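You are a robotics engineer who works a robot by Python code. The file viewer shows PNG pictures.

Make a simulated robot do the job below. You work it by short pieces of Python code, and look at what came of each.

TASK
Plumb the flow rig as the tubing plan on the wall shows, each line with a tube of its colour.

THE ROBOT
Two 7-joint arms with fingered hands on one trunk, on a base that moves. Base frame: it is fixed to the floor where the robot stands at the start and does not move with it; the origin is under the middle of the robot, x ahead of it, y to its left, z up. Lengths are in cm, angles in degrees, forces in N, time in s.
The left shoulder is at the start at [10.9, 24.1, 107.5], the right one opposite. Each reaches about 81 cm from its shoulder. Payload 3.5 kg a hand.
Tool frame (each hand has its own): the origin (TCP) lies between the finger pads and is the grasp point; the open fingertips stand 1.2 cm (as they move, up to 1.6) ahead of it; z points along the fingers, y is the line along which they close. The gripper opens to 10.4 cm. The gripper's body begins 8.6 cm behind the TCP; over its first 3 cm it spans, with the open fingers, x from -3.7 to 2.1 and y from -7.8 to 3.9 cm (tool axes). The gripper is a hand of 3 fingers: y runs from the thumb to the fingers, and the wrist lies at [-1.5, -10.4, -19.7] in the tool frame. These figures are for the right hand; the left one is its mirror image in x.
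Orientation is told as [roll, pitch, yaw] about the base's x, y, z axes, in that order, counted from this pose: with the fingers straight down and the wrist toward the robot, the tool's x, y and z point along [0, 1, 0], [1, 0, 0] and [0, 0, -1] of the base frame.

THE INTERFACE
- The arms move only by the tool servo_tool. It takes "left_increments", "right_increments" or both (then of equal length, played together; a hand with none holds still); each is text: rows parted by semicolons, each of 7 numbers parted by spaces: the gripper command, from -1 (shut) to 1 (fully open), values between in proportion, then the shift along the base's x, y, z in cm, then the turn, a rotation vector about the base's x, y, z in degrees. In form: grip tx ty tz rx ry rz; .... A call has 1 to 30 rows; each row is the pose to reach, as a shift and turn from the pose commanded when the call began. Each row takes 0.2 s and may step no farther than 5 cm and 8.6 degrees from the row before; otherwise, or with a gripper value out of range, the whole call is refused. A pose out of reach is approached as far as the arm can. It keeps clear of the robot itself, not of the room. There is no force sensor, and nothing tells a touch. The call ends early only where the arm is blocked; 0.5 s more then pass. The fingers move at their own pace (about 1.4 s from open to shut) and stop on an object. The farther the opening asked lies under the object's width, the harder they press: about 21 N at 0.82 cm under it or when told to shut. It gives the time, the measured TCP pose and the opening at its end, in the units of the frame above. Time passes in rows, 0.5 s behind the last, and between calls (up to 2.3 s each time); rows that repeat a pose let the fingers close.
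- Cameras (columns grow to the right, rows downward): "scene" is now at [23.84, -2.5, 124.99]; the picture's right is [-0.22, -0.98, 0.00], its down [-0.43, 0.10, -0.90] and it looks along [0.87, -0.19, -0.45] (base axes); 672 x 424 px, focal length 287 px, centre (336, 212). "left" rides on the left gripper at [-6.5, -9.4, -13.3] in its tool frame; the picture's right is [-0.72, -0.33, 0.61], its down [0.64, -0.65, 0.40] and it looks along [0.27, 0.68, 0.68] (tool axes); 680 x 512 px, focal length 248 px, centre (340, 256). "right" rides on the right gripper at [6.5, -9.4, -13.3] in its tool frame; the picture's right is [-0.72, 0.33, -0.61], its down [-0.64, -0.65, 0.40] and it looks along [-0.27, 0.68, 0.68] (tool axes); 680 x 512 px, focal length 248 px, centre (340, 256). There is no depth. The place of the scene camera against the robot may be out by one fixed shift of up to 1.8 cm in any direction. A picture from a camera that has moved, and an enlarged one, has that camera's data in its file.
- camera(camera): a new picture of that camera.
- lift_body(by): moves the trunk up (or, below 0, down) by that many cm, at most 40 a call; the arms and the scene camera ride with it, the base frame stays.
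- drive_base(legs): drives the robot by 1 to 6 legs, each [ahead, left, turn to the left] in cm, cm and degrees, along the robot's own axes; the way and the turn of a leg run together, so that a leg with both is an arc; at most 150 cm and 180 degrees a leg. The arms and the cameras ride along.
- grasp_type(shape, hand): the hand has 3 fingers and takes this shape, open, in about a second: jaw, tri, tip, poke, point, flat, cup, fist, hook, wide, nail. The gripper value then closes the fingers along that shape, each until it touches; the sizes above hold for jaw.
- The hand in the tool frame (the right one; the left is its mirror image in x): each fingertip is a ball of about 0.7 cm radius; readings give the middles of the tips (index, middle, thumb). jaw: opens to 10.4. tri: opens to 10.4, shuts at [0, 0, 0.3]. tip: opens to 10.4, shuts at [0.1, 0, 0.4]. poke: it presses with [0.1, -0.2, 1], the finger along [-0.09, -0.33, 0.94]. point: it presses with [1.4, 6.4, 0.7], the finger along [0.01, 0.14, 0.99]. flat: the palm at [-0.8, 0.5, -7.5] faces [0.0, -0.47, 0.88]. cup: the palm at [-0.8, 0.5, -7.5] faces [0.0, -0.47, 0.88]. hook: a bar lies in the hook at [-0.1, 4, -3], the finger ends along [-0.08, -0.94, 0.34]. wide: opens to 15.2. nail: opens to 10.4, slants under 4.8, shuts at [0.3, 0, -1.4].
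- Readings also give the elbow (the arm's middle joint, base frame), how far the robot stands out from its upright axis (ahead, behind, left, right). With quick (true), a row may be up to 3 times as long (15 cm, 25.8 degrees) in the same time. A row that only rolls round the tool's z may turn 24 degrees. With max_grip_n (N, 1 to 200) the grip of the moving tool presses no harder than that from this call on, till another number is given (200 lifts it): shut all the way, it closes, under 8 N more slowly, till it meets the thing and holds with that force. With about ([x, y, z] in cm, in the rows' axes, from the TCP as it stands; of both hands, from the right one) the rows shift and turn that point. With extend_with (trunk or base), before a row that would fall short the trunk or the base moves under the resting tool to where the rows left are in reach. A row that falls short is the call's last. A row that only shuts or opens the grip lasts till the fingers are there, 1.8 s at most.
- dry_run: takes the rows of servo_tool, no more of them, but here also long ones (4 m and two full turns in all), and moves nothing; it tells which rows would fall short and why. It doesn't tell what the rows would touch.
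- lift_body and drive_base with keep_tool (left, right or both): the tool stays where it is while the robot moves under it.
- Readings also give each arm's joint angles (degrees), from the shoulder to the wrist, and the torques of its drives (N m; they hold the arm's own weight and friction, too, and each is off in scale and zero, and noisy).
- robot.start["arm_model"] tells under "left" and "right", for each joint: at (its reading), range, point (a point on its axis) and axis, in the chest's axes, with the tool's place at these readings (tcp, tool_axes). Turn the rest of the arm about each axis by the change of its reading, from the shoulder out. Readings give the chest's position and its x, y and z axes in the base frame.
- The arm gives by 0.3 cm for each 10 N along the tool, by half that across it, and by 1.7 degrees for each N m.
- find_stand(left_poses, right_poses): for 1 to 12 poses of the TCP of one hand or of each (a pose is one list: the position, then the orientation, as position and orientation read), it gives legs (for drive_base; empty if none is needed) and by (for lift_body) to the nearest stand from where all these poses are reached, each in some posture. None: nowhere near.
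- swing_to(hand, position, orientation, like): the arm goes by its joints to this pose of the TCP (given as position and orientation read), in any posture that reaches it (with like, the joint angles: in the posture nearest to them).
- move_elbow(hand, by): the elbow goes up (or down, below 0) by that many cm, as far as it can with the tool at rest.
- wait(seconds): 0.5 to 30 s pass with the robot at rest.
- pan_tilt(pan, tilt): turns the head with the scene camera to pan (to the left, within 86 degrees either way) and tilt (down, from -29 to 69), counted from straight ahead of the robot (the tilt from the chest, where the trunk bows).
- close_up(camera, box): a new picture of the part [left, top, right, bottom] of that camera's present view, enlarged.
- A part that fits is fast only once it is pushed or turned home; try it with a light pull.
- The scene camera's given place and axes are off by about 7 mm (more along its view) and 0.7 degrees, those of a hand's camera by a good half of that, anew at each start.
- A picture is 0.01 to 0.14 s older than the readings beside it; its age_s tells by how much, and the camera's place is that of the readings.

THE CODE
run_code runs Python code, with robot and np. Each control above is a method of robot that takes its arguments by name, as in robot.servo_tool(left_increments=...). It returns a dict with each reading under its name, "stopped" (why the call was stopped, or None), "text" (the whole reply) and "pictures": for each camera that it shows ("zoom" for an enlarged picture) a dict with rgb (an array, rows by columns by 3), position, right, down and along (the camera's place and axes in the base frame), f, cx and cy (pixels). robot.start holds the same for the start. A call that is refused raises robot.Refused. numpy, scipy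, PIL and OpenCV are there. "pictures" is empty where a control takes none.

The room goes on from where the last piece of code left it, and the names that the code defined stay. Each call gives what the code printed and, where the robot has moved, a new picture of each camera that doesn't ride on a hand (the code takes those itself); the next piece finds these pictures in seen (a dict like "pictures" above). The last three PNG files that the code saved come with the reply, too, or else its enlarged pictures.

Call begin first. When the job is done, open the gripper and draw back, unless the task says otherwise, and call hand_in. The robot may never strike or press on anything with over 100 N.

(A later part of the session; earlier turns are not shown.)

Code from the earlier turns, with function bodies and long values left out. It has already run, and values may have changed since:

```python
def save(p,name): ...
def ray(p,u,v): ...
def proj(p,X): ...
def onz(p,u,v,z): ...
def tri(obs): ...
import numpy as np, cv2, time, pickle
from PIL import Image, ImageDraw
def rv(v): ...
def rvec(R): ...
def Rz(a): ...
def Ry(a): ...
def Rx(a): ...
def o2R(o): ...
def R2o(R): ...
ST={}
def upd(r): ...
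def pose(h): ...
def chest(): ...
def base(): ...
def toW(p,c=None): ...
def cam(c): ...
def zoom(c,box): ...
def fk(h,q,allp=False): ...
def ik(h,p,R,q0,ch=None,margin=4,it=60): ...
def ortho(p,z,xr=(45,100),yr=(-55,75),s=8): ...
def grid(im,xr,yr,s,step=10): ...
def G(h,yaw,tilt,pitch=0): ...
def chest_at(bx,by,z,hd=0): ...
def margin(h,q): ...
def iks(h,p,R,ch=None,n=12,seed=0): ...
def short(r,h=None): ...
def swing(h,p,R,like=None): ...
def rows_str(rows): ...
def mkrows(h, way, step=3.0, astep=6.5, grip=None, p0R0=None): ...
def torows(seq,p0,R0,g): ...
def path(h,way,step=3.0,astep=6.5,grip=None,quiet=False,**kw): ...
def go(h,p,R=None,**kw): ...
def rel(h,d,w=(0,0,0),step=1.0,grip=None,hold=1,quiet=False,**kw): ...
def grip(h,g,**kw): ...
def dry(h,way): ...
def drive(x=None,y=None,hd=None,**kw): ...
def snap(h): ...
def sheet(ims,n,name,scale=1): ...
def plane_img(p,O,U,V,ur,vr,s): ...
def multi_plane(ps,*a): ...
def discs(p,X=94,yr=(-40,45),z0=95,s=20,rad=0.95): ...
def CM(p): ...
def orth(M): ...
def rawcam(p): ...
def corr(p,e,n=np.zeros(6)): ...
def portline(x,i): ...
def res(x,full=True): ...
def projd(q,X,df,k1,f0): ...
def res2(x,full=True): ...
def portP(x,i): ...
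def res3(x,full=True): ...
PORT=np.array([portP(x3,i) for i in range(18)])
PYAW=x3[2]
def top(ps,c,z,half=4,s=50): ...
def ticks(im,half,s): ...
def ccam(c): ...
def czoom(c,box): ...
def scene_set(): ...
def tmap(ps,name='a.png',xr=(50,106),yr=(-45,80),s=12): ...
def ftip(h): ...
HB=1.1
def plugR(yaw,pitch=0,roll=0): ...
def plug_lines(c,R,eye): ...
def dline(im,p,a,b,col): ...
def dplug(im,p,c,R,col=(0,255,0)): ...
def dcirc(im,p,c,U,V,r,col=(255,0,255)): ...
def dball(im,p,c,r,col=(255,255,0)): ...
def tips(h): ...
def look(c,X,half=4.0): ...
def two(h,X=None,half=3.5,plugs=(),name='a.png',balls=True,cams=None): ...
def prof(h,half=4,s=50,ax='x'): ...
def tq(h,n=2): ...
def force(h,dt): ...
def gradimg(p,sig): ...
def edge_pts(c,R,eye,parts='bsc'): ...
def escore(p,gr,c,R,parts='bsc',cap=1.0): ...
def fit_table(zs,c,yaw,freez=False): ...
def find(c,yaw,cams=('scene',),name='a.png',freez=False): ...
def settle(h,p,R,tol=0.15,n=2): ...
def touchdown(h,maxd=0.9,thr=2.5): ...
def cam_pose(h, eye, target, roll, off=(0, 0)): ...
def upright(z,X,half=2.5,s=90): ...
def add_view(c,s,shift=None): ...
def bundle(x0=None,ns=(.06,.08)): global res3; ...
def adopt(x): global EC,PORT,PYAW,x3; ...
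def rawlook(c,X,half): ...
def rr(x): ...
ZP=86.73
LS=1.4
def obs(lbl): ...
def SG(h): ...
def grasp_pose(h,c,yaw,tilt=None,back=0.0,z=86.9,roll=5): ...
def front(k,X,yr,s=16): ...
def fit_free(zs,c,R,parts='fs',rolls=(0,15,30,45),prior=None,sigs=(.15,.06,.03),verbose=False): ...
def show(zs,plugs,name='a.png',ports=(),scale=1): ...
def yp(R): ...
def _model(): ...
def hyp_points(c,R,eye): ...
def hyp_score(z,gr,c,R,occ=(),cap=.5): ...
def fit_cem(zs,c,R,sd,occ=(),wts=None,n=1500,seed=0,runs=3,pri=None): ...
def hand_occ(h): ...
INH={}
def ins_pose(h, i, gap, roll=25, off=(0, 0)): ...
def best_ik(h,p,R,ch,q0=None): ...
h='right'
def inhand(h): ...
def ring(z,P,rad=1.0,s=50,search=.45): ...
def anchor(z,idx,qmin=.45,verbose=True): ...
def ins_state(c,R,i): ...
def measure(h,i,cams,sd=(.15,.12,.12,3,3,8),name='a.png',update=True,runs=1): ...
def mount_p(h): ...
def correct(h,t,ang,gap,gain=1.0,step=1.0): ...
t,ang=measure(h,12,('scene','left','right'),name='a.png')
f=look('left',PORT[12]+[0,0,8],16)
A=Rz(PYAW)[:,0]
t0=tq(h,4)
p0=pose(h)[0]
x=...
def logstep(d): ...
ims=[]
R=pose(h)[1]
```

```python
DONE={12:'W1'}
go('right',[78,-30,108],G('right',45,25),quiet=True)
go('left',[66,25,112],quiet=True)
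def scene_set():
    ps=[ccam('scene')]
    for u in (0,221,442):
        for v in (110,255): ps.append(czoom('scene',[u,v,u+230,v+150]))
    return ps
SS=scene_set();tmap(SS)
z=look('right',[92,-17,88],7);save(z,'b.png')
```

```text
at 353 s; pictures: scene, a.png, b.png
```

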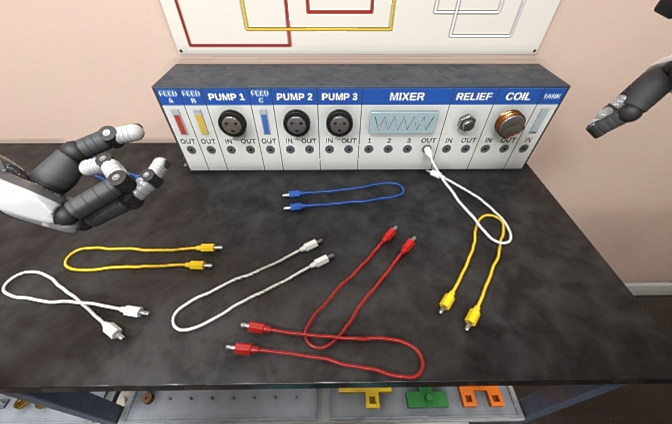

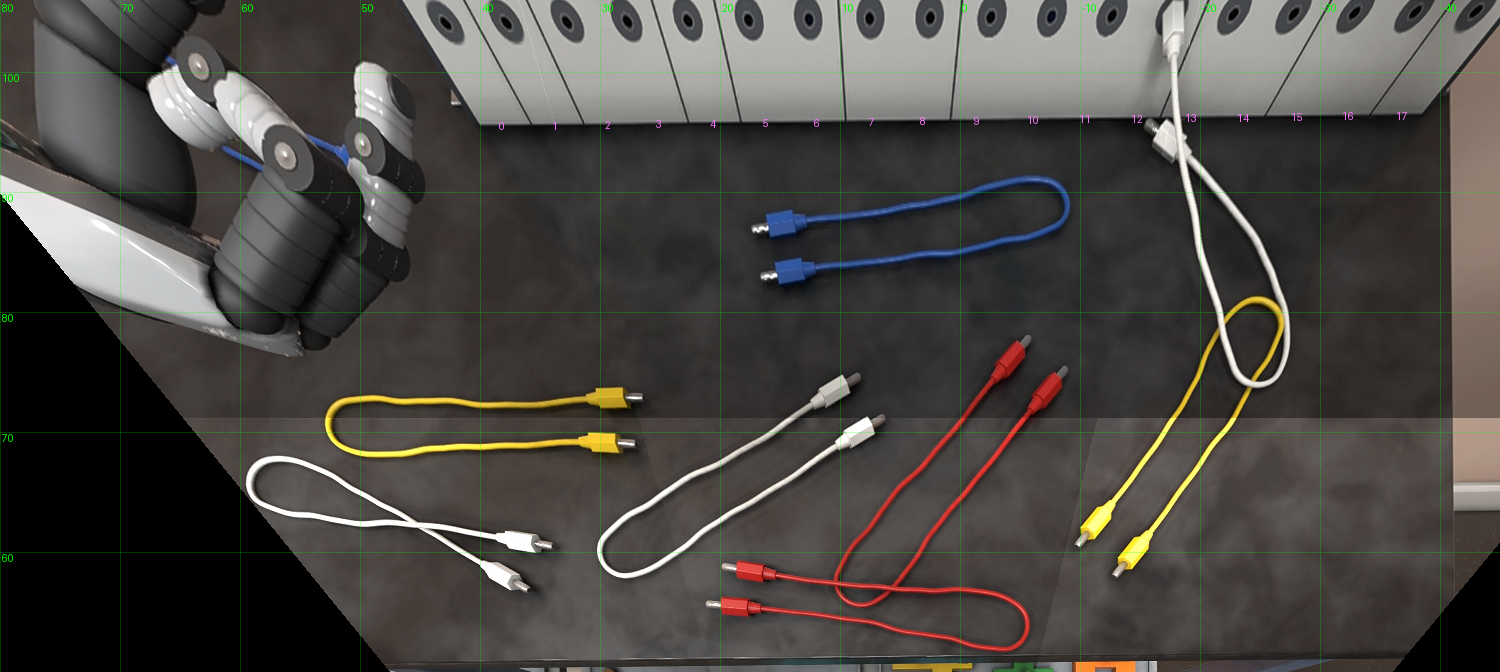

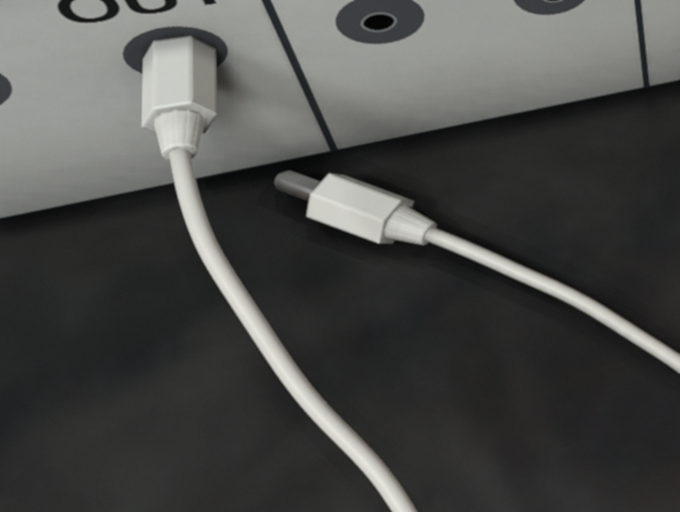

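```python
def topview(cams,c,z=86.35,half=8,s=35,name='a.png'):
    ims=[]
    for k in cams:
        zz=look(k,[c[0],c[1],z],half*1.3);f=ccam(k)
        im=multi_plane([f,zz],[c[0],c[1],z],[0,-1,0],[-1,0,0],(-half,half),(-half,half),s)[0]
        ims.append(np.array(grid(im,(c[0]-half,c[0]+half),(c[1]-half,c[1]+half),s,2)))
    sheet(ims,len(ims),name)
topview(('scene','right'),[88,-22])
```

```text
at 353 s; pictures: a.png
```

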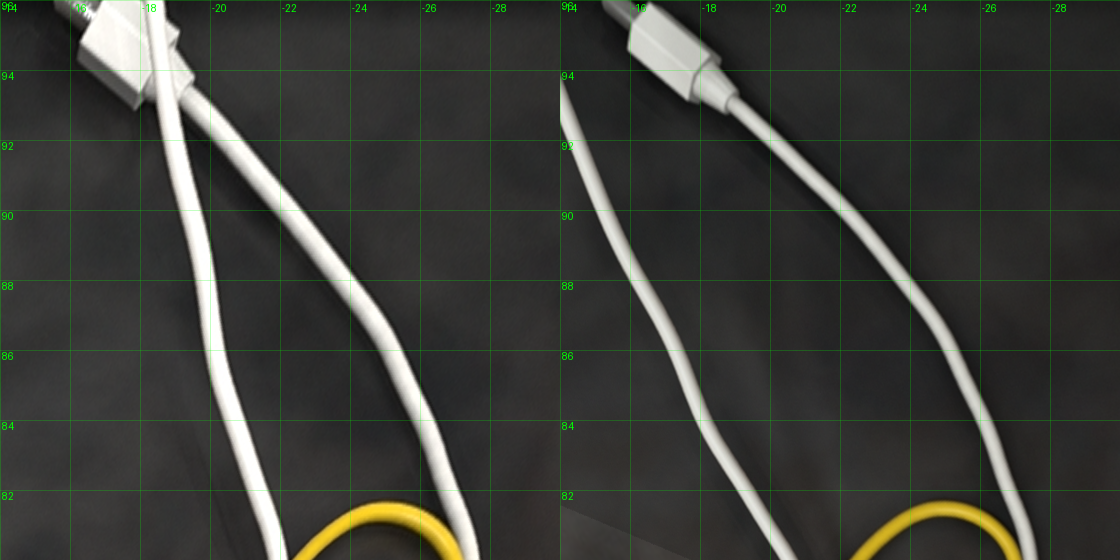

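```python
h='right'
FTS={'tip':np.array([0.08,0.08,0.25]),'nail':np.array([0.28,-0.05,-1.5])}
def grasp_pose(h,c,yaw,tilt,back=0.0,z=86.9):
    R=G(h,yaw,tilt);a=Rz(yaw)[:,0];f=FTS[ST[h+'_shape']]*[SG(h),1,1]
    return np.array([c[0],c[1],z])-a*back-R@f,R
def shape(h,sh,g):
    if ST[h+'_shape']!=sh: upd(robot.grasp_type(shape=sh,hand=h))
    grip(h,g,quiet=True,max_grip_n=200)
shape(h,'tip',-0.7)
p,R=grasp_pose(h,[90.8,-21.3],44,35)
path(h,[(p+[-2,-2,6],R),(p+[0,0,3],R)],quiet=True);go(h,p+[0,0,.5],R,step=1,quiet=True);settle(h,p+[0,0,.5],R)
touchdown(h,1.0,2)
grip(h,-1,max_grip_n=3)
rel(h,[-2.2,-2.2,0],step=.4)
two(h,half=6,balls=False);
```

```text
touch cmd 87.07 z 87.17 [-0.55  0.21  3.51] 0.15
right p [ 90.61 -21.29  87.33] w 0.0 q [  99.   48. -114.   88.   34.  -44.  133.] elb [ 53. -37. 114.]
["right joints allow a turn about the tool's z of: [90.0, -120.0]"]
right p [ 88.24 -23.56  87.19] w 0.0 q [  99.   54. -114.   94.   32.  -44.  133.] elb [ 51. -39. 114.]
["right joints allow a turn about the tool's z of: [110.0, -130.0]"]
at 370 s; pictures: scene, a.png
```

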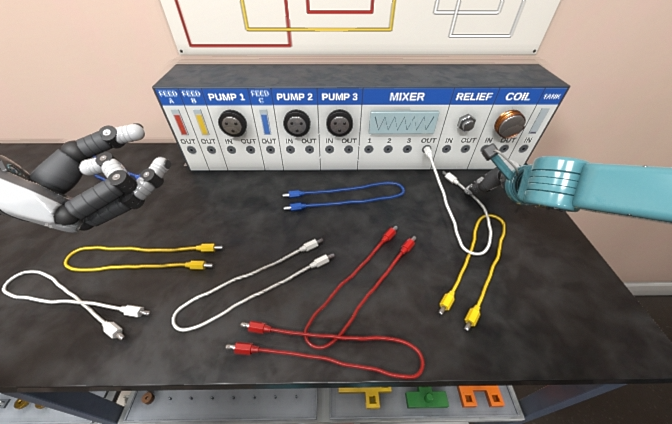

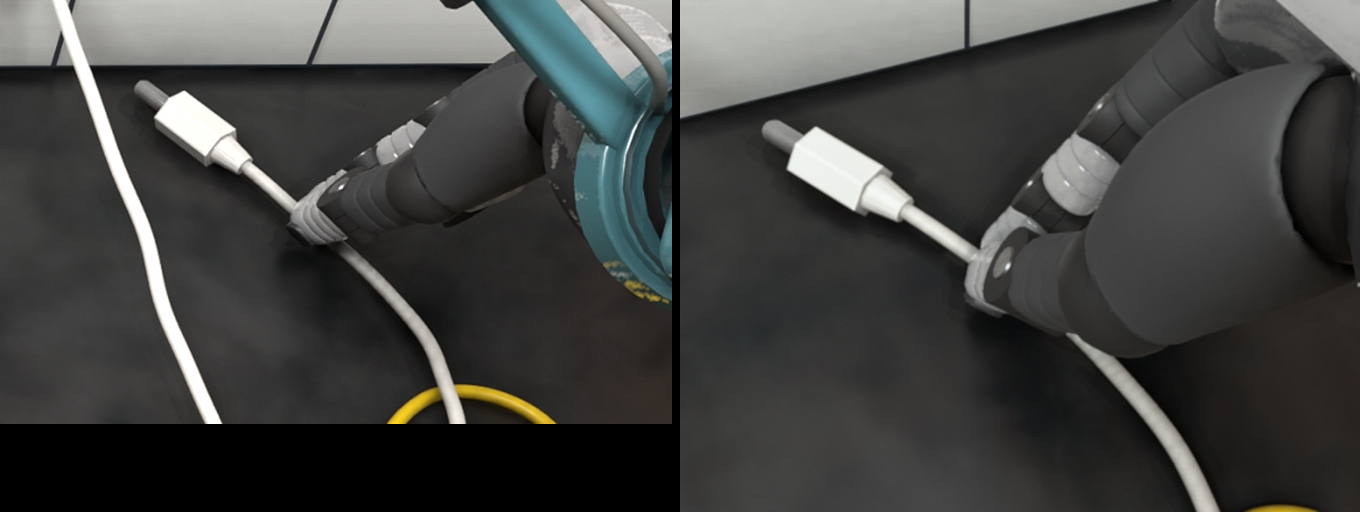

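```python
p,R=pose(h)
rel(h,[-2.0,-4,0],[0,0,-12],step=.5,quiet=True)
rel(h,[-2.5,-4.5,0],[0,0,-20],step=.5)
grip(h,-0.6,quiet=True,max_grip_n=200);rel(h,[0,0,3],quiet=True);rel(h,[-3,-3,10],step=2,quiet=True)
# try the other wrist posture on the model
for hh,yaws in(('right',[-100,-60,0,60,100,143]),):
  for by in(25,40):
    ch=chest_at(23,by,115)
    for yw in yaws:
        p=np.array([68,5,85.5]);R=G(hh,yw,28)
        q,e,P=ik(hh,p,R,[100,45,-110,90,-130,70,-20-yw*.7],ch);print(by,yw,q.round(),round(e,2),P[3].round())
```

```text
right p [ 83.74 -32.04  87.27] w 0.0 q [  99.   58. -113.  101.   31.  -72.  155.] elb [ 49. -40. 114.]
["right joints allow a turn about the tool's z of: [100.0, -90.0]"]
25 -100 [  96.   16. -107.   67.  -66.  111.   71.] 0.02 [ 61.  -5. 111.]
25 -60 [ 100.   15. -113.   88.  -81.  111.   52.] 0.01 [ 61.  -4. 113.]
25 0 [ 100.   26. -117.  125. -122.  111.   21.] 0.0 [ 60. -10. 113.]
25 60 [  79.   65.  -96.  140. -160.   74.  -53.] 0.7 [ 46. -25. 109.]
25 100 [  97.   73. -113.  126. -130.   27. -108.] 0.02 [ 43. -27. 113.]
25 143 [  83.   64.  -88.  116.  -90.   45. -168.] 5.61 [ 47. -25. 110.]
40 -100 [  99.   36. -112.   73.  -73.  111.   56.] 0.01 [ 58.   1. 113.]
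40 -60 [ 101.   39. -115.   99.  -95.  111.   40.] 0.0 [ 57.  -1. 114.]
40 0 [ 101.   60. -120.  133. -142.  102.   -1.] 0.0 [ 49.  -9. 113.]
40 60 [  99.   92. -117.  131. -155.   41.  -70.] 0.01 [ 33. -14. 113.]
40 100 [  90.   89. -103.  113.  -80.   27. -168.] 1.19 [ 35. -14. 113.]
40 143 [ 136.   80. -143.  122.  -94.   32. -168.] 17.35 [ 41. -12. 120.]
at 379 s; pictures: scene
```

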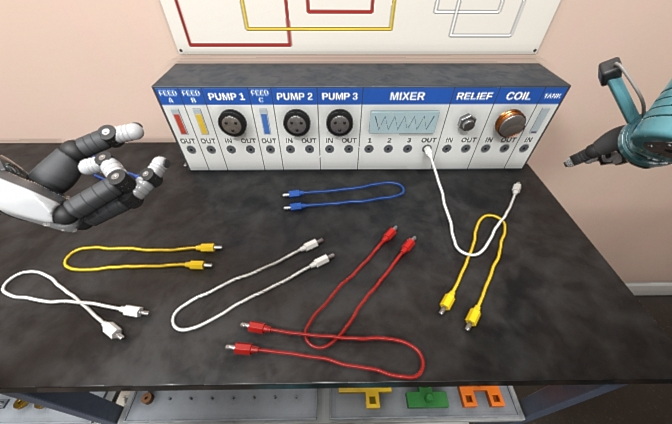

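```python
def relp(x,y,z):
    b=base();return Rz(b[2])@np.array([x,y,z])+[b[0],b[1],0]
def flipq(q):
    q=np.array(q,float);q[4]+=-180 if q[4]>0 else 180;q[5]*=-1;q[6]+=-180 if q[6]>0 else 180;return q
def straight_pose(h,q):
    T,RT=fk(h,q);cp,cR=chest();return cR@T+cp,cR@RT
for hh in('left','right'):
    for q in([105,55,-105,115,-120,20,-60],):
        p,R=straight_pose(hh,q);print(hh,p,R[:,2],R[:,1])
print(ST['left_joint angles'],ST['right_joint angles'],pose('left')[0],pose('right')[0])
```

```text
left [ 77.21  15.02 101.42] [-0.01 -0.92 -0.4 ] [ 0.96  0.11 -0.27]
right [ 77.18   0.03 101.43] [-0.    0.92 -0.4 ] [ 0.96 -0.11 -0.27]
[118.2, 85.2, -114.1, 123.5, 1.6, 46.6, -26.5] [113.9, 70.0, -106.6, 112.6, 43.3, -80.8, 138.2] [ 65.71  24.99 111.96] [ 80.81 -35.13 100.01]
at 379 s; pictures: none, as the robot has not moved
```

```python
PARK={'left':([48,42,116],-30),'right':([48,-36,116],30)}
def park(h,quiet=True):
    p,y=PARK[h];P=relp(*p);R=G(h,y+base()[2],30);q=pose(h)[0]
    return path(h,[(np.array([min(q[0],86),q[1],max(q[2],104)]),pose(h)[1]),(P,R)],quiet=quiet,step=3.5)
print(dry('left',[(relp(48,30,116),G('left',-70,40)),(relp(48,42,116),G('left',-30,30))]))
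path('left',[(relp(48,30,116),G('left',-70,40)),(relp(48,42,116),G('left',-30,30))])
go('right',[76,-14,110],G('right',70,50))
q=flipq(ST['right_joint angles']);print(q)
swing('right',*pose('right'),like=q)
```

```text
every row is in reach
left fingertips at the last pose, as now bent (base frame): [[84.5, 29.9, 115.7], [80.2, 30.4, 119.6], [80.8, 26.4, 115.8]]
left p [ 71.48  49.98 115.85] w 3.76 q [ 135.   83.  -92.  120. -110.   94.  -79.] elb [ 37.  61. 119.]
["left joints allow a turn about the tool's z of: [70.0, -270.0]"]
  err 0.38 cm 0.1 deg
right p [ 75.97 -13.65 110.13] w 1.96 q [116.  75. -96. 125.  68. -44. 101.] elb [ 41. -45. 119.]
["right joints allow a turn about the tool's z of: [140.0, -30.0]"]
  err 0.38 cm 0.0 deg
[ 116.5   74.9  -96.5  125.3 -112.4   43.6  -79.2]
right p [ 75.85 -13.68 110.08] w 1.96 q [ 115.   75.  -94.  126. -112.   45.  -79.] elb [ 41. -45. 118.]
at 393 s; pictures: scene
```

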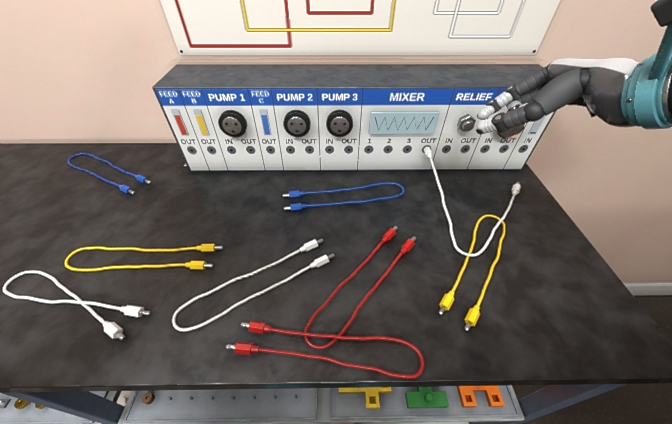

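```python
r=drive(23,44,0)
upd(robot.pan_tilt(pan=-20,tilt=45))
lib10=r'''
def locate(c,yaw,cams=('scene',),name='a.png',sd=(.5,.5,.03,8,.7,3),dz=0):
    c0=np.array([c[0],c[1],ZP+dz]);zs=[look(k,c0,4) for k in cams]
    c1,R1,rs=fit_cem(zs,c0,plugR(yaw),sd,runs=1,n=2400)
    show(zs,[(c1,R1)],name,scale=.7);y=yp(R1)
    print('plug',c1,'yaw,pitch',y,'score %.2f'%rs[0][0]);return c1,y[0]
'''
open('lib10.py','w').write(lib10);exec(lib10)
ca,ya=locate([73.6,10.6],-58,name='a.png');cb,yb=locate([70,8.5],-62,name='b.png')
p,R=grasp_pose('right',cb,yb,40)
print(dry('right',[(np.array([72,8,104.]),G('right',0,30)),(p+[0,0,5],R),(p,R)]))
```

```text
base [22.6  44.14  0.2 ] None
plug [73.11 10.75 86.73] yaw,pitch [-59.21   0.18] score 0.56
plug [69.69  8.69 86.73] yaw,pitch [-59.37   0.06] score 0.53
every row is in reach
right fingertips at the last pose, as now bent (base frame): [[67.9, -11.4, 86.7], [68.9, -7.0, 90.0], [71.3, -10.4, 86.8]]
at 397 s; pictures: scene, a.png, b.png
```

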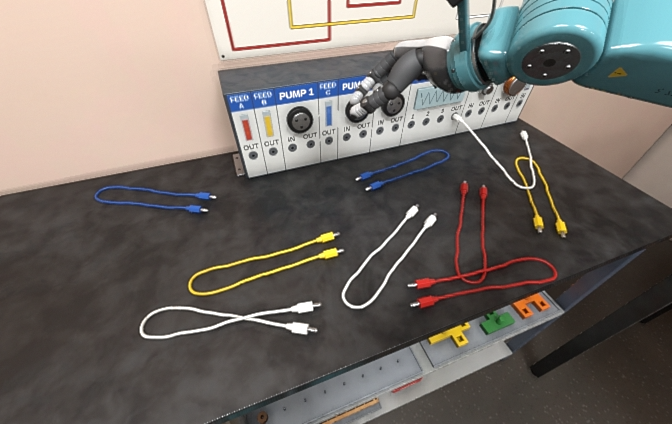

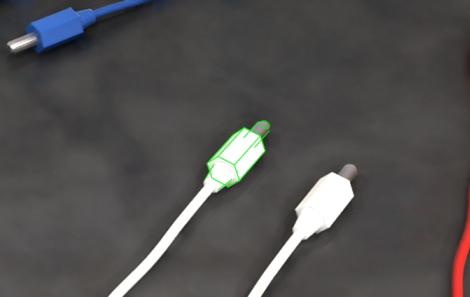

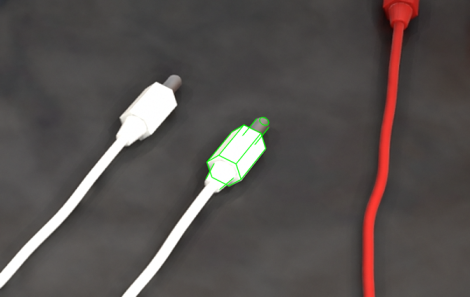

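```python
lib11=r'''
def hover(h,c,yaw,tilt,via=None,up=3.5):
    p,R=grasp_pose(h,c,yaw,tilt);a=Rz(yaw)[:,0];P=p-4*a+[0,0,up]
    way=list(via or [])
    q=pose(h)[0]
    if np.linalg.norm((q-P)[:2])>6: way.append((np.array([P[0],P[1],max(P[2]+4,min(q[2],P[2]+8))]),R))
    return path(h,way+[(P,R)],quiet=True)
def touchdown(h,maxd=1.2,thr=2.8):
    t0=tq(h,3);z0=pose(h)[0][2]
    for i in range(int(maxd/.12)):
        rel(h,[0,0,-.12],quiet=True);F=force(h,tq(h,2)-t0)
        if F[2]>thr: break
    print('touch cmd %.2f z %.2f'%(z0-.12*(i+1),pose(h)[0][2]),F);return pose(h)[0][2]
def descend(h,c,yaw,tilt,back=0,z=86.9):
    p,R=grasp_pose(h,c,yaw,tilt,back,z)
    path(h,[(p+[0,0,2.5],R)],step=1.5,quiet=True);settle(h,p+[0,0,2.5],R,n=1);rel(h,p+[0,0,.5]-pose(h)[0],step=.7,quiet=True);settle(h,p+[0,0,.5],R,n=1)
    return touchdown(h)-p[2]
def slide(h,c,yaw,moves,tilt=38,via=None,name='a.png'):
    shape(h,'tip',-0.5)
    if not hover(h,c,yaw,tilt,via): return None
    c,yaw=locate(c,yaw,(h,),name)
    dz=descend(h,c,yaw,tilt)
    grip(h,-1,max_grip_n=3,quiet=True);rel(h,[0,0,.12],quiet=True);print('width',ST[h+'_width'],'dz %.2f'%dz)
    for c2,y2 in moves:
        p,R=pose(h);d=np.array([c2[0]-c[0],c2[1]-c[1],0]);n=max(1,int(np.ceil(max(np.linalg.norm(d)/10,abs(y2-yaw)/90))))
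        for k in range(n): rel(h,d/n,[0,0,(y2-yaw)/n],step=.6,quiet=True)
        c,yaw=np.array([c2[0],c2[1],ZP]),y2
    print('width',ST[h+'_width'])
    grip(h,-0.55,quiet=True,max_grip_n=200);rel(h,[0,0,2.5],quiet=True)
    return c,yaw
'''
open('lib11.py','w').write(lib11);exec(lib11)
h='right'
out=slide(h,[73.4,10.7],-59,[([76.3,11.8],-48)],via=[(np.array([72,8,104.]),G('right',0,30))])
hover(h,out[0],out[1],30);c,yaw=locate(out[0],out[1],(h,),'b.png');short({'text':''},h)
```

```text
plug [73.63 10.62 86.73] yaw,pitch [-59.49   0.02] score 0.59
touch cmd 87.05 z 87.14 [-0.16 -0.57  4.02]
width 0.64 dz 0.09
width 0.56
plug [76.39 11.79 86.73] yaw,pitch [-46.11   0.01] score 0.62
right p [73.64 15.07 90.6 ] w 2.13 q [ 115.   21. -129.   90.  -85.  102.   30.] elb [ 60.  11. 121.]
['']
at 419 s; pictures: scene, a.png, b.png
```

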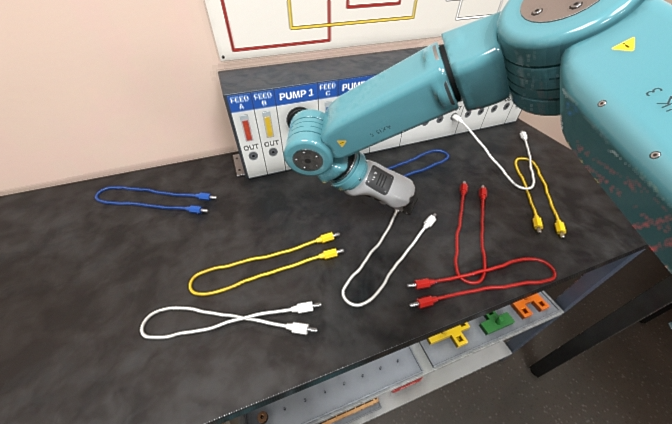

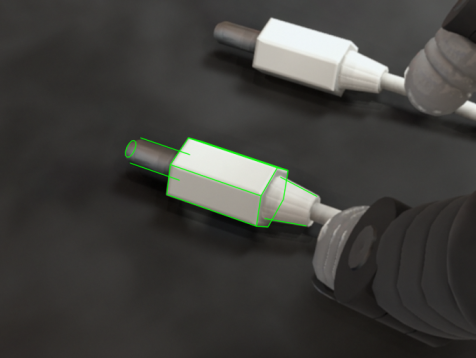

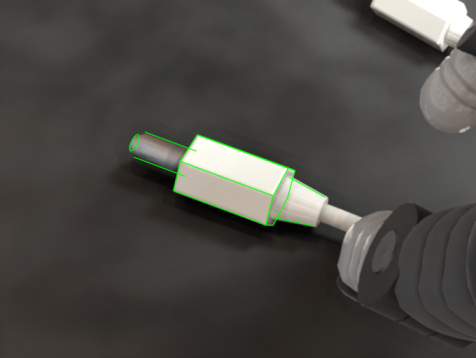

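```python
lib12=r'''
def fit_inhand(h,name='b.png',sd=(.25,.12,.2,5,8,15),runs=2):
    c0,R0=inhand(h);z=look(h,c0+R0[:,0]*.6,3.2);p,R=pose(h);dp=z['position']-(p+R@mount_p(h))
    occ=[(o+dp,r) for o,r in hand_occ(h)]
    c,Rp,rs=fit_cem([z],c0+dp,R0,sd,occ,runs=runs);INH[h]=(R.T@(c-p-dp),R.T@Rp)
    a=INH[h][1][:,0]
    print('inhand',INH[h][0],'tilt %.1f side %.1f'%(np.degrees(np.arctan2(a[2],abs(a[0]))),np.degrees(np.arcsin(a[1]))),'scores',[round(r[0],2) for r in rs],'w',ST[h+'_width'])
    show([z],[(c,Rp)],name,scale=.7)
def pick(h,c,yaw,tilt=30,back=.3,via=None,lift=3.5,g=-0.55,located=False):
    if ST[h+'_shape']!='nail':
        if pose(h)[0][2]<90: rel(h,[0,0,90.5-pose(h)[0][2]],quiet=True)
    shape(h,'nail',g)
    if not located:
        if not hover(h,c,yaw,tilt,via): return False
        c,yaw=locate(c,yaw,(h,),'a.png')
    dz=descend(h,c,yaw,tilt,back,86.85)
    grip(h,-1,max_grip_n=5,quiet=True);upd(robot.wait(seconds=.5));w=[ST[h+'_width']]
    rel(h,[0,0,1.1],step=.4,quiet=True);w.append(ST[h+'_width'])
    for f in (10,20):
        if ST[h+'_width']<0.45: break
        grip(h,-1,max_grip_n=f,quiet=True);upd(robot.wait(seconds=.8));w.append(ST[h+'_width'])
    print('dz %.2f widths'%dz,w)
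    rel(h,[0,0,lift],step=.7,quiet=True)
    R=G(h,0,tilt);INH[h]=(np.array([.3*SG(h),-.22,-1.45])+R.T@[back+.15,0,0],R.T@plugR(0,4,30))
    fit_inhand(h);return ST[h+'_width']>0.35
'''
open('lib12.py','w').write(lib12);exec(lib12)
print(pick(h,c,yaw,located=True))
```

```text
touch cmd 85.15 z 85.56 [ 0.37 -0.88  6.06]
dz 0.15 widths [1.15, 1.01, 0.91, 0.76]
inhand [ 0.51 -0.24 -1.15] tilt 27.0 side -1.7 scores [np.float64(0.53), np.float64(0.51)] w 0.76
True
at 441 s; pictures: scene, b.png
```

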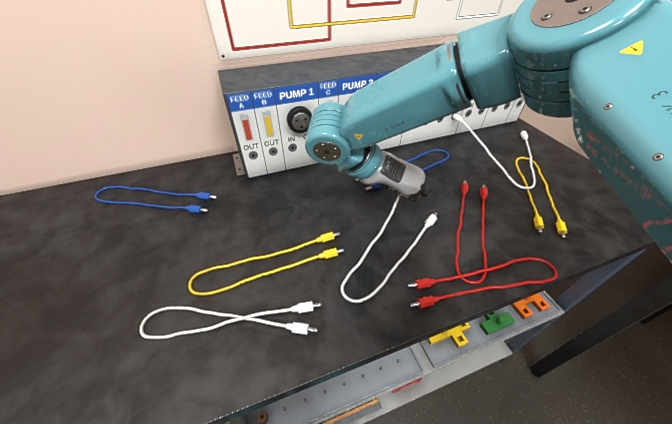

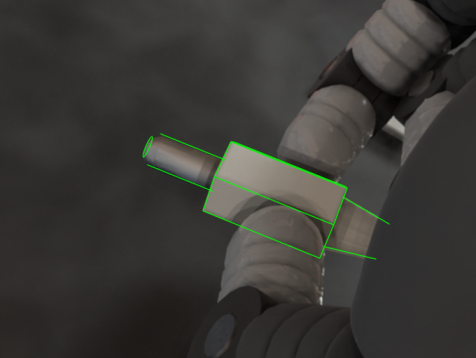

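```python
def approach(h,i,gap=5,roll=25,via=None):
    p,R=ins_pose(h,i,gap,roll)
    ok=path(h,list(via or [])+[(p+[-3,0,3],R),(p,R)],step=2,astep=5,quiet=True)
    settle(h,p,R,n=1);short({'text':''},h);return ok
go(h,[76,12,102],G(h,-30,30),step=2,quiet=True)
r=drive(23,14,0)
r=drive(23,4,0,keep_tool='right')
upd(robot.pan_tilt(pan=0,tilt=45))
p,R=ins_pose(h,13,-1.5);print(dry(h,[(p+[-9,0,3],R),(p,R)]))
approach(h,13)
t,ang=measure(h,13,('scene',h))
```

```text
base [23.15 14.53 -0.8 ] None
base [23.01  3.74  0.8 ] None
every row is in reach
right fingertips at the last pose, as now bent (base frame): [[86.3, -45.8, 91.7], [83.1, -45.2, 95.3], [86.8, -43.8, 92.8]]
right p [ 89.22 -18.78  90.72] w 0.65 q [ 112.   31. -119.   80. -102.   68.  -20.] elb [ 58. -33. 120.]
['']
 anchor scene [12, 13] [-0.02 -0.   -0.03]
 anchor right [12, 13, 14] [-0.1  -0.04  0.01]
tip [-5.02 -0.39 -0.07] ang [-7.71  3.  ] score 0.23 inhand [ 0.59 -0.11 -1.07] moved [ 0.1  -0.11  0.08  1.05  8.32  5.3 ]
at 453 s; pictures: scene, a.png
```

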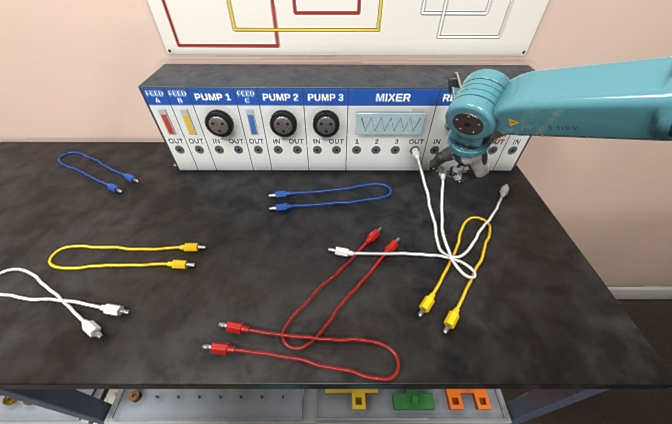

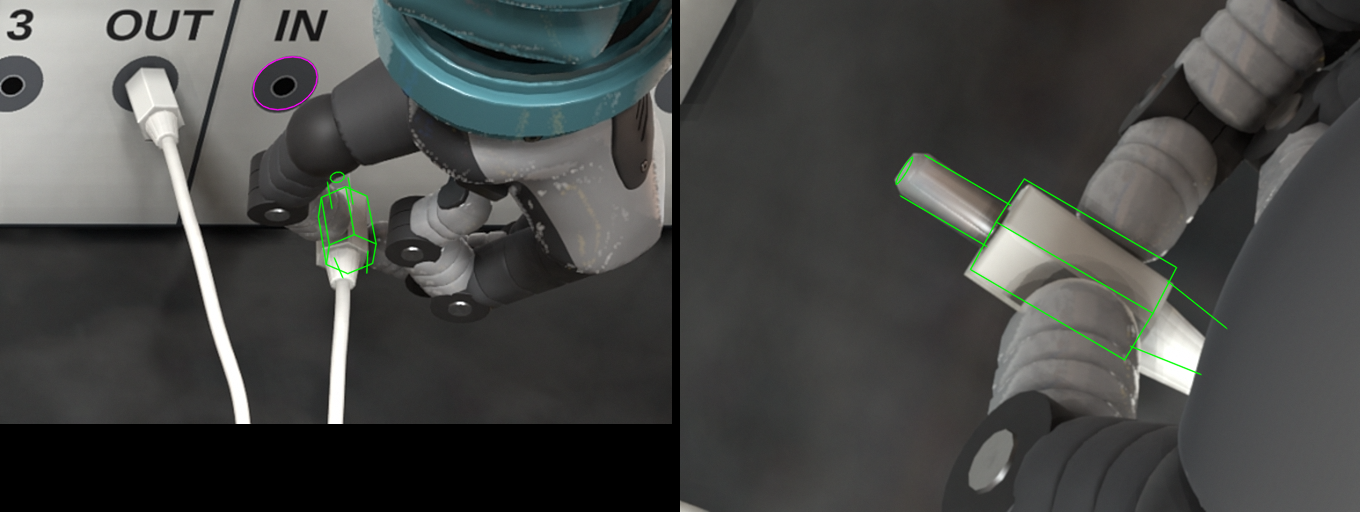

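```python
t,ang=measure(h,13,('scene',h),sd=(.25,.2,.2,8,10,15),runs=3)
print(ST['right_fingertips'])
```

```text
anchor scene [12, 13] [-0.02 -0.   -0.03]
 anchor right [12, 13, 14] [-0.1  -0.04  0.01]
tip [-5.04 -0.4   0.15] ang [-11.47   9.42] score 0.45 inhand [ 0.57 -0.21 -0.95] moved [ 0.02 -0.04 -0.16  5.84  4.59  6.95]
[[0.33, 0.89, -1.33], [-0.88, -0.14, -5.77], [0.36, -1.44, -1.52]]
at 453 s; pictures: a.png
```

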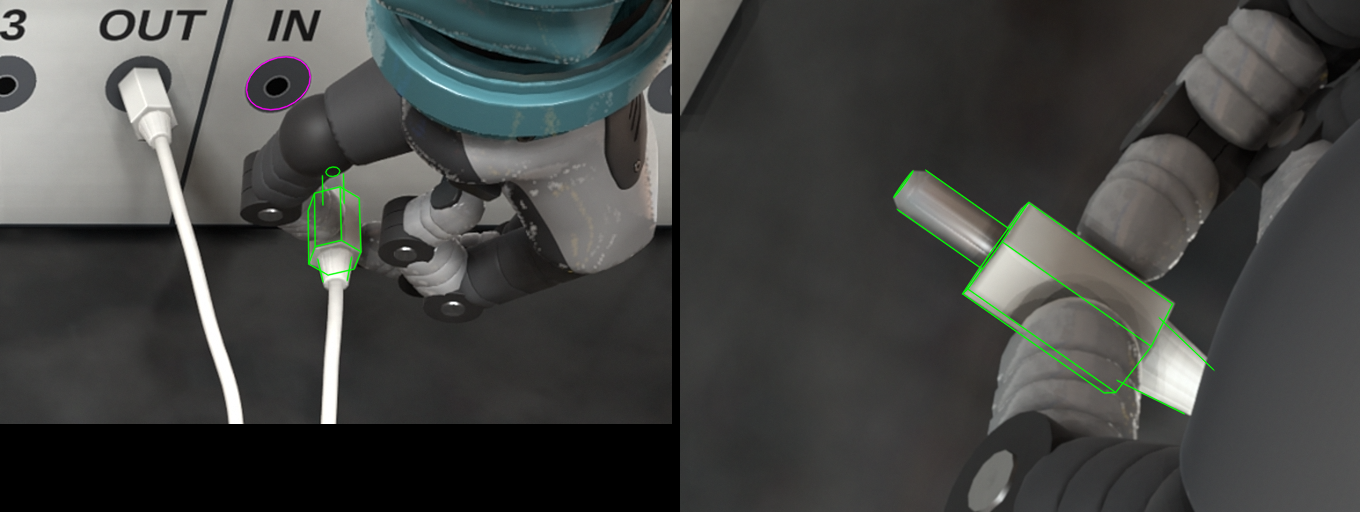

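```python
def inh_angles(h):
    a=INH[h][1][:,0];return np.degrees(np.arctan2(a[2],abs(a[0]))),np.degrees(np.arcsin(a[1]))
def ins_R(h,roll=25,tilt=None):
    t,s=inh_angles(h);tilt=t if tilt is None else tilt
    a=np.array([SG(h)*np.cos(np.radians(tilt))*np.cos(np.radians(s)),np.sin(np.radians(s)),np.sin(np.radians(tilt))*np.cos(np.radians(s))])
    A=Rz(PYAW)[:,0];R=Rz(PYAW)@Rx(roll*SG(h))@G(h,0,tilt);b=R@a;w=np.cross(b,A)
    return rv(np.degrees(np.arcsin(np.linalg.norm(w)))*w/(np.linalg.norm(w)+1e-12))@R
def aim(h,t,gap,R1=None,step=1.0):
    # move so that the stem tip (now at t in the port's frame) comes to -gap on the axis, the hand turning to R1 about the tip
    A=Rz(PYAW);c,Rp=inhand(h);tip=c+Rp[:,0]*(HB+LS);p,R=pose(h)
    w=np.zeros(3) if R1 is None else rvec(R1@R.T)
    rel(h,A@(np.array([-gap,0,0])-t)+(rv(w)-np.eye(3))@(p-tip),w,step=step,quiet=True,hold=2)
print(inh_angles(h))
aim(h,t,2.5,ins_R(h,25,27))
t,ang=measure(h,13,('scene',h),name='b.png');print(inh_angles(h))
aim(h,t,0.5)
t,ang=measure(h,13,('scene',h));print(inh_angles(h))
```

```text
(np.float64(13.60782657517009), np.float64(4.8012167866070525))
 anchor scene [12] [-0.03 -0.   -0.05]
 anchor right [12, 13, 14] [-0.07  0.1  -0.03]
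tip [-2.58  0.07  0.11] ang [-5.42 12.52] score 0.44 inhand [ 0.57 -0.17 -0.99] moved [-0.    0.01  0.06  0.5  -0.39 -0.07]
(np.float64(13.33252895400318), np.float64(4.229397523820169))
 anchor scene [12] [-0.03 -0.01 -0.04]
 anchor right [12, 13] [-0.04 -0.05 -0.07]
tip [-0.49  0.05 -0.05] ang [-5.27 13.48] score 0.42 inhand [ 0.57 -0.17 -0.97] moved [ 0.01 -0.02 -0.01  0.97 -0.27 -0.15]
(np.float64(12.583225307463414), np.float64(3.5496151531382516))
at 455 s; pictures: scene, b.png, a.png
```

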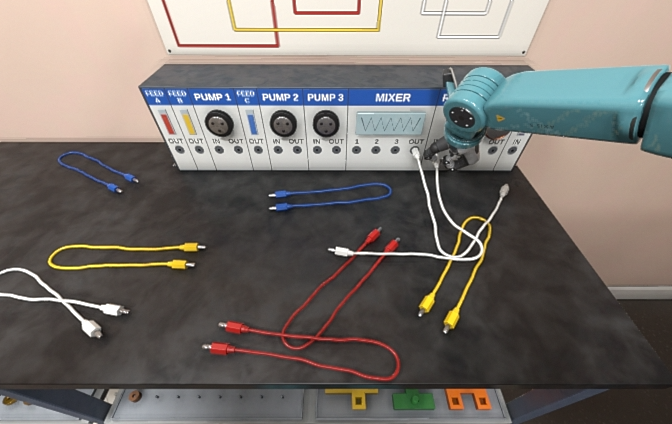

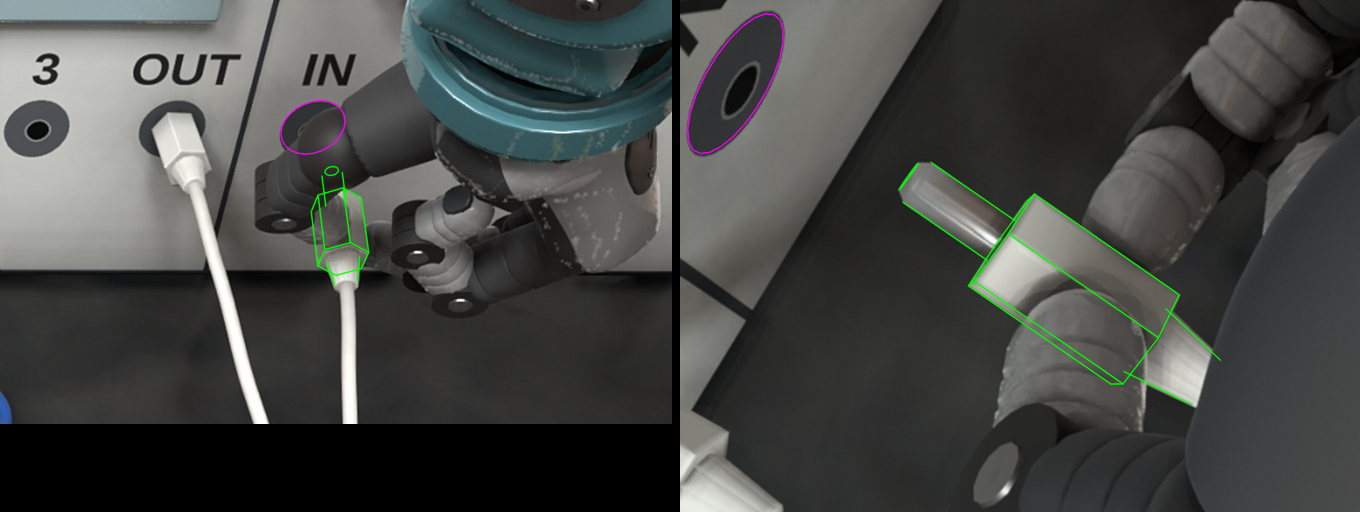

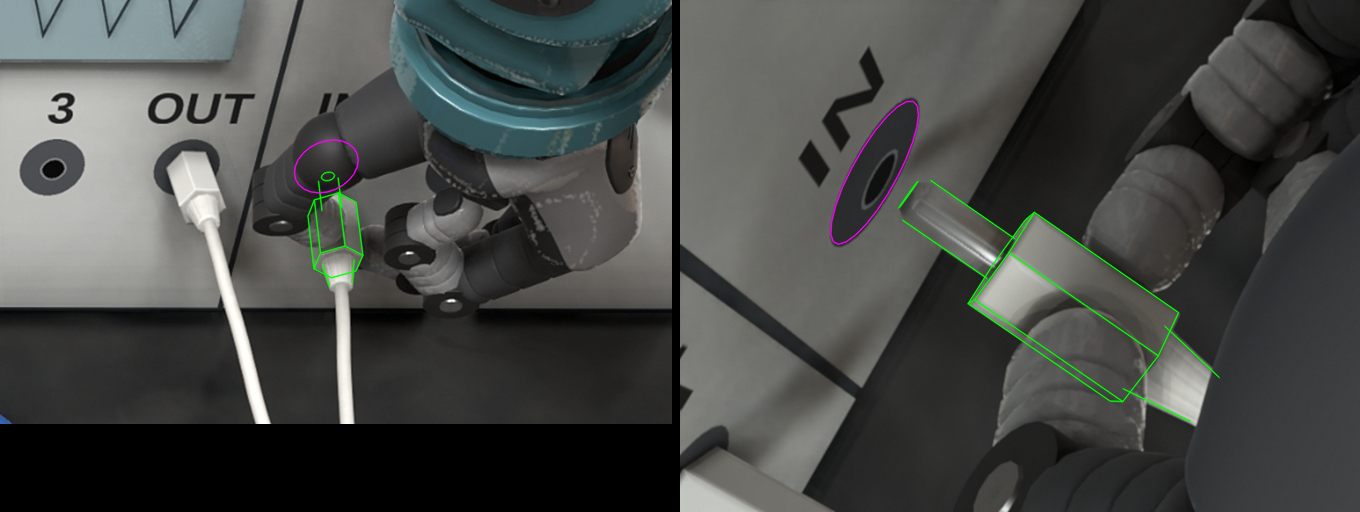

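```python
A=Rz(PYAW)[:,0]
def pinch_pt(h):
    p,R=pose(h);return p+R@np.array([.32*SG(h),-.22,-1.43])
def straighten_vec(h):
    c,Rp=inhand(h);tip=c+Rp[:,0]*(HB+LS);w=np.cross(Rp[:,0],A);Q=rv(np.degrees(np.arcsin(np.linalg.norm(w)))*w/(np.linalg.norm(w)+1e-9))
    return (Q-np.eye(3))@(pinch_pt(h)-tip),Q
t0=tq(h,4);p0=pose(h)[0]
def step(d):
    rel(h,d,quiet=True);F=force(h,tq(h,2)-t0);print(np.round(d,2),pose(h)[0]-p0,F,ST[h+'_width']);return F
F=step(A*.4-[0,t[1],t[2]]);F=step(A*.2);F=step(A*.2)
d,Q=straighten_vec(h);print(d)
if F[0]>-4:
    for k in range(3): F=step(d/3+A*.04)
    c,Rp=inhand(h);P=pinch_pt(h);p,R=pose(h);old=INH[h]
    INH[h]=(R.T@(P+Q@(c-P)-p),R.T@Q@Rp)
t,ang=measure(h,13,('scene',h),sd=(.15,.12,.12,5,6,8),runs=2);print(inh_angles(h))
```

```text
[ 0.4  -0.05  0.05] [ 0.17 -0.15 -0.08] [-0.15 -0.14 -0.02] 0.65
[0.2 0.  0. ] [ 0.46 -0.17  0.05] [ 0.06 -0.14  0.25] 0.64
[0.2 0.  0. ] [ 0.64 -0.17  0.04] [-1.21  0.07 -0.64] 0.64
[ 0.01 -0.25  0.68]
[ 0.04 -0.08  0.23] [ 0.72 -0.28  0.06] [-2.57  0.67 -2.49] 0.57
[ 0.04 -0.08  0.23] [ 0.77 -0.27  0.25] [-1.93  0.69 -5.01] 0.56
[ 0.04 -0.08  0.23] [ 0.77 -0.35  0.52] [-2.81  0.55 -5.  ] 0.53
 anchor scene [12] [-0.03 -0.01 -0.04]
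 anchor right [12, 13] [-0.04  0.01 -0.  ]
tip [ 0.27  0.02 -0.13] ang [2.91 0.94] score 0.39 inhand [ 0.34 -0.16 -0.9 ] moved [-0.08 -0.06 -0.02  0.88 -3.11 59.71]
(np.float64(27.565746931731745), np.float64(1.6953445870145911))
at 464 s; pictures: scene, a.png
```

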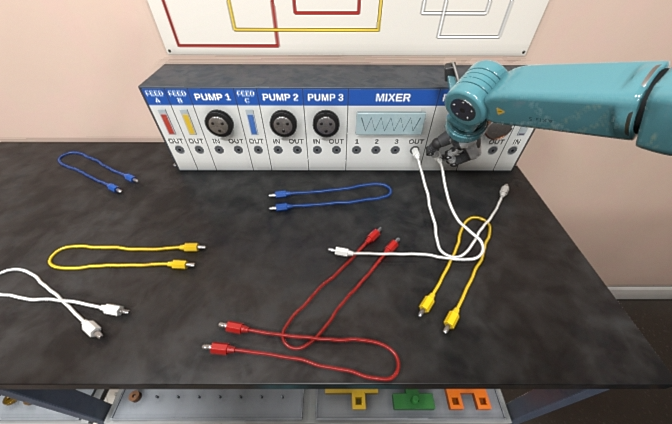

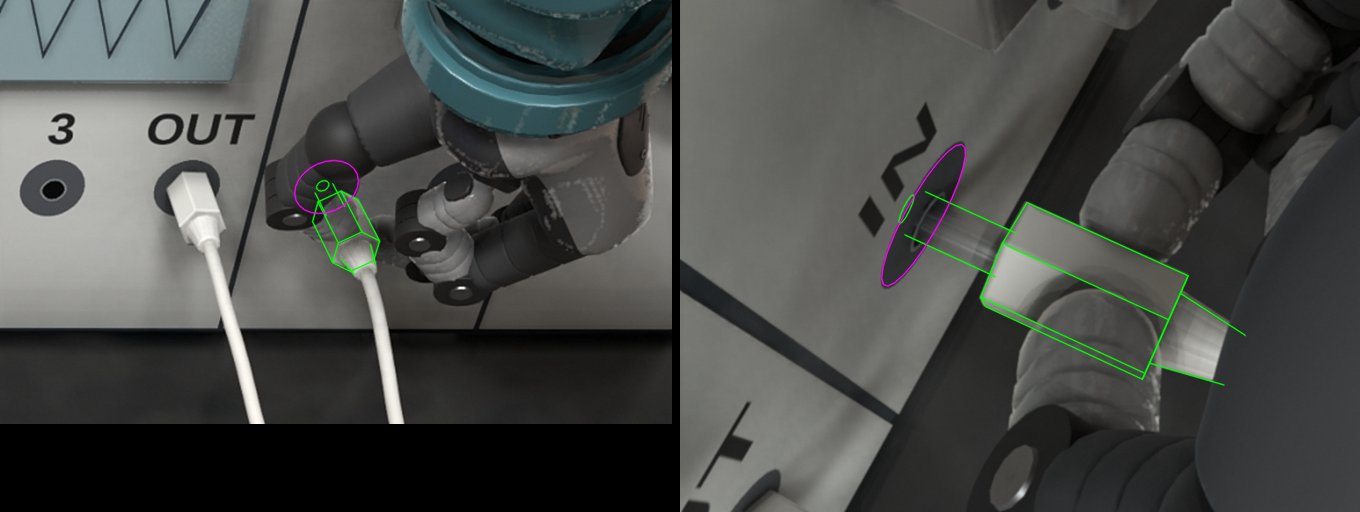

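```python
F=step(np.array([0,.05,-.15]));x=t[0]
for k in range(10):
    F=step(A*.2+np.clip([0,F[1]*.015,F[2]*.02],-.08,.08));x+=.2
    if F[0]<-13 or x>2.1: break
t,ang=measure(h,13,('scene',h),sd=(.25,.12,.12,4,4,8),runs=1)
```

```text
[ 0.    0.05 -0.15] [ 0.81 -0.3   0.52] [-2.71  0.47 -2.29] 0.53
[ 0.2   0.01 -0.05] [ 0.81 -0.34  0.5 ] [-3.7   1.24 -2.41] 0.56
[ 0.2   0.02 -0.05] [ 1.24 -0.29  0.51] [-3.18  1.88 -1.31] 0.58
[ 0.2   0.03 -0.03] [ 1.26 -0.27  0.47] [-7.18  1.06 -0.29] 0.58
[ 0.2   0.02 -0.01] [ 1.26 -0.21  0.41] [-11.2    0.64  -0.35] 0.63
[ 0.2   0.01 -0.01] [ 1.33 -0.27  0.37] [-13.86   0.26  -0.81] 0.63
 anchor scene [12] [-0.03 -0.   -0.05]
 anchor right [] [0. 0. 0.]
tip [ 0.69  0.06 -0.25] ang [0.99 0.24] score 0.32 inhand [ 0.22 -0.22 -1.05] moved [-0.18  0.03 -0.08  1.28  1.59 -3.21]
at 470 s; pictures: scene, a.png
```

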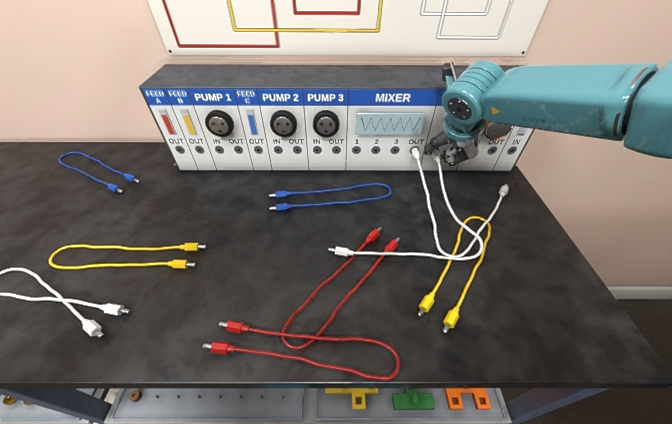

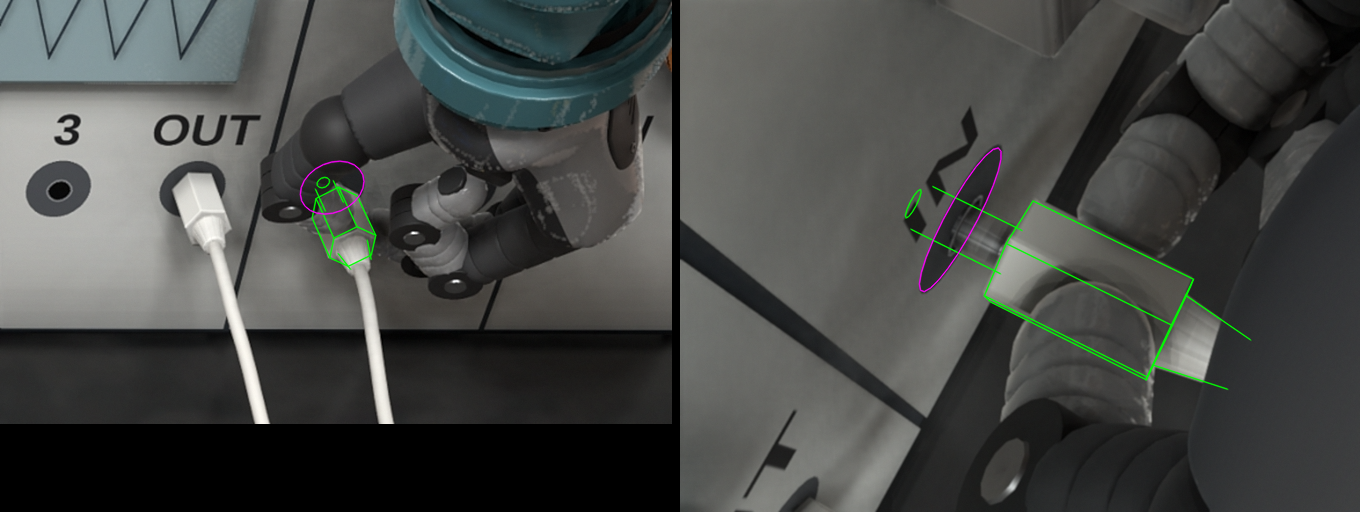

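```python
def wrench(h,dt,about):
    T,RT,P,AX=fk(h,ST[h+'_joint angles'],True);cp,cR=chest();P=(cR@P.T).T+cp;AX=(cR@AX.T).T
    J=np.c_[np.cross(AX,about-P)/100,AX];w=1/np.array([.5,.5,.4,.4,.06,.06,.05])
    return -np.linalg.lstsq(J*w[:,None],np.array(dt)*w,rcond=None)[0]
dt=tq(h,8)-t0;print(dt,wrench(h,dt,PORT[13]))
z=look(h,PORT[13]+[-2,0,5],7);save(z,'a.png')
p,R=pose(h);print('cam',p+R@mount_p(h),PORT[13],ST['right_fingertips'])
```

```text
[ 4.02  0.34  1.25 -2.95 -1.47 -1.86  0.35] [-13.13   0.57  -1.04  -0.06   0.15  -0.06]
cam [ 93.49 -16.45 108.68] [ 96.66 -19.11  92.08] [[0.31, 0.89, -1.24], [-0.88, -0.14, -5.77], [0.28, -1.29, -1.54]]
at 474 s; pictures: scene, a.png
```

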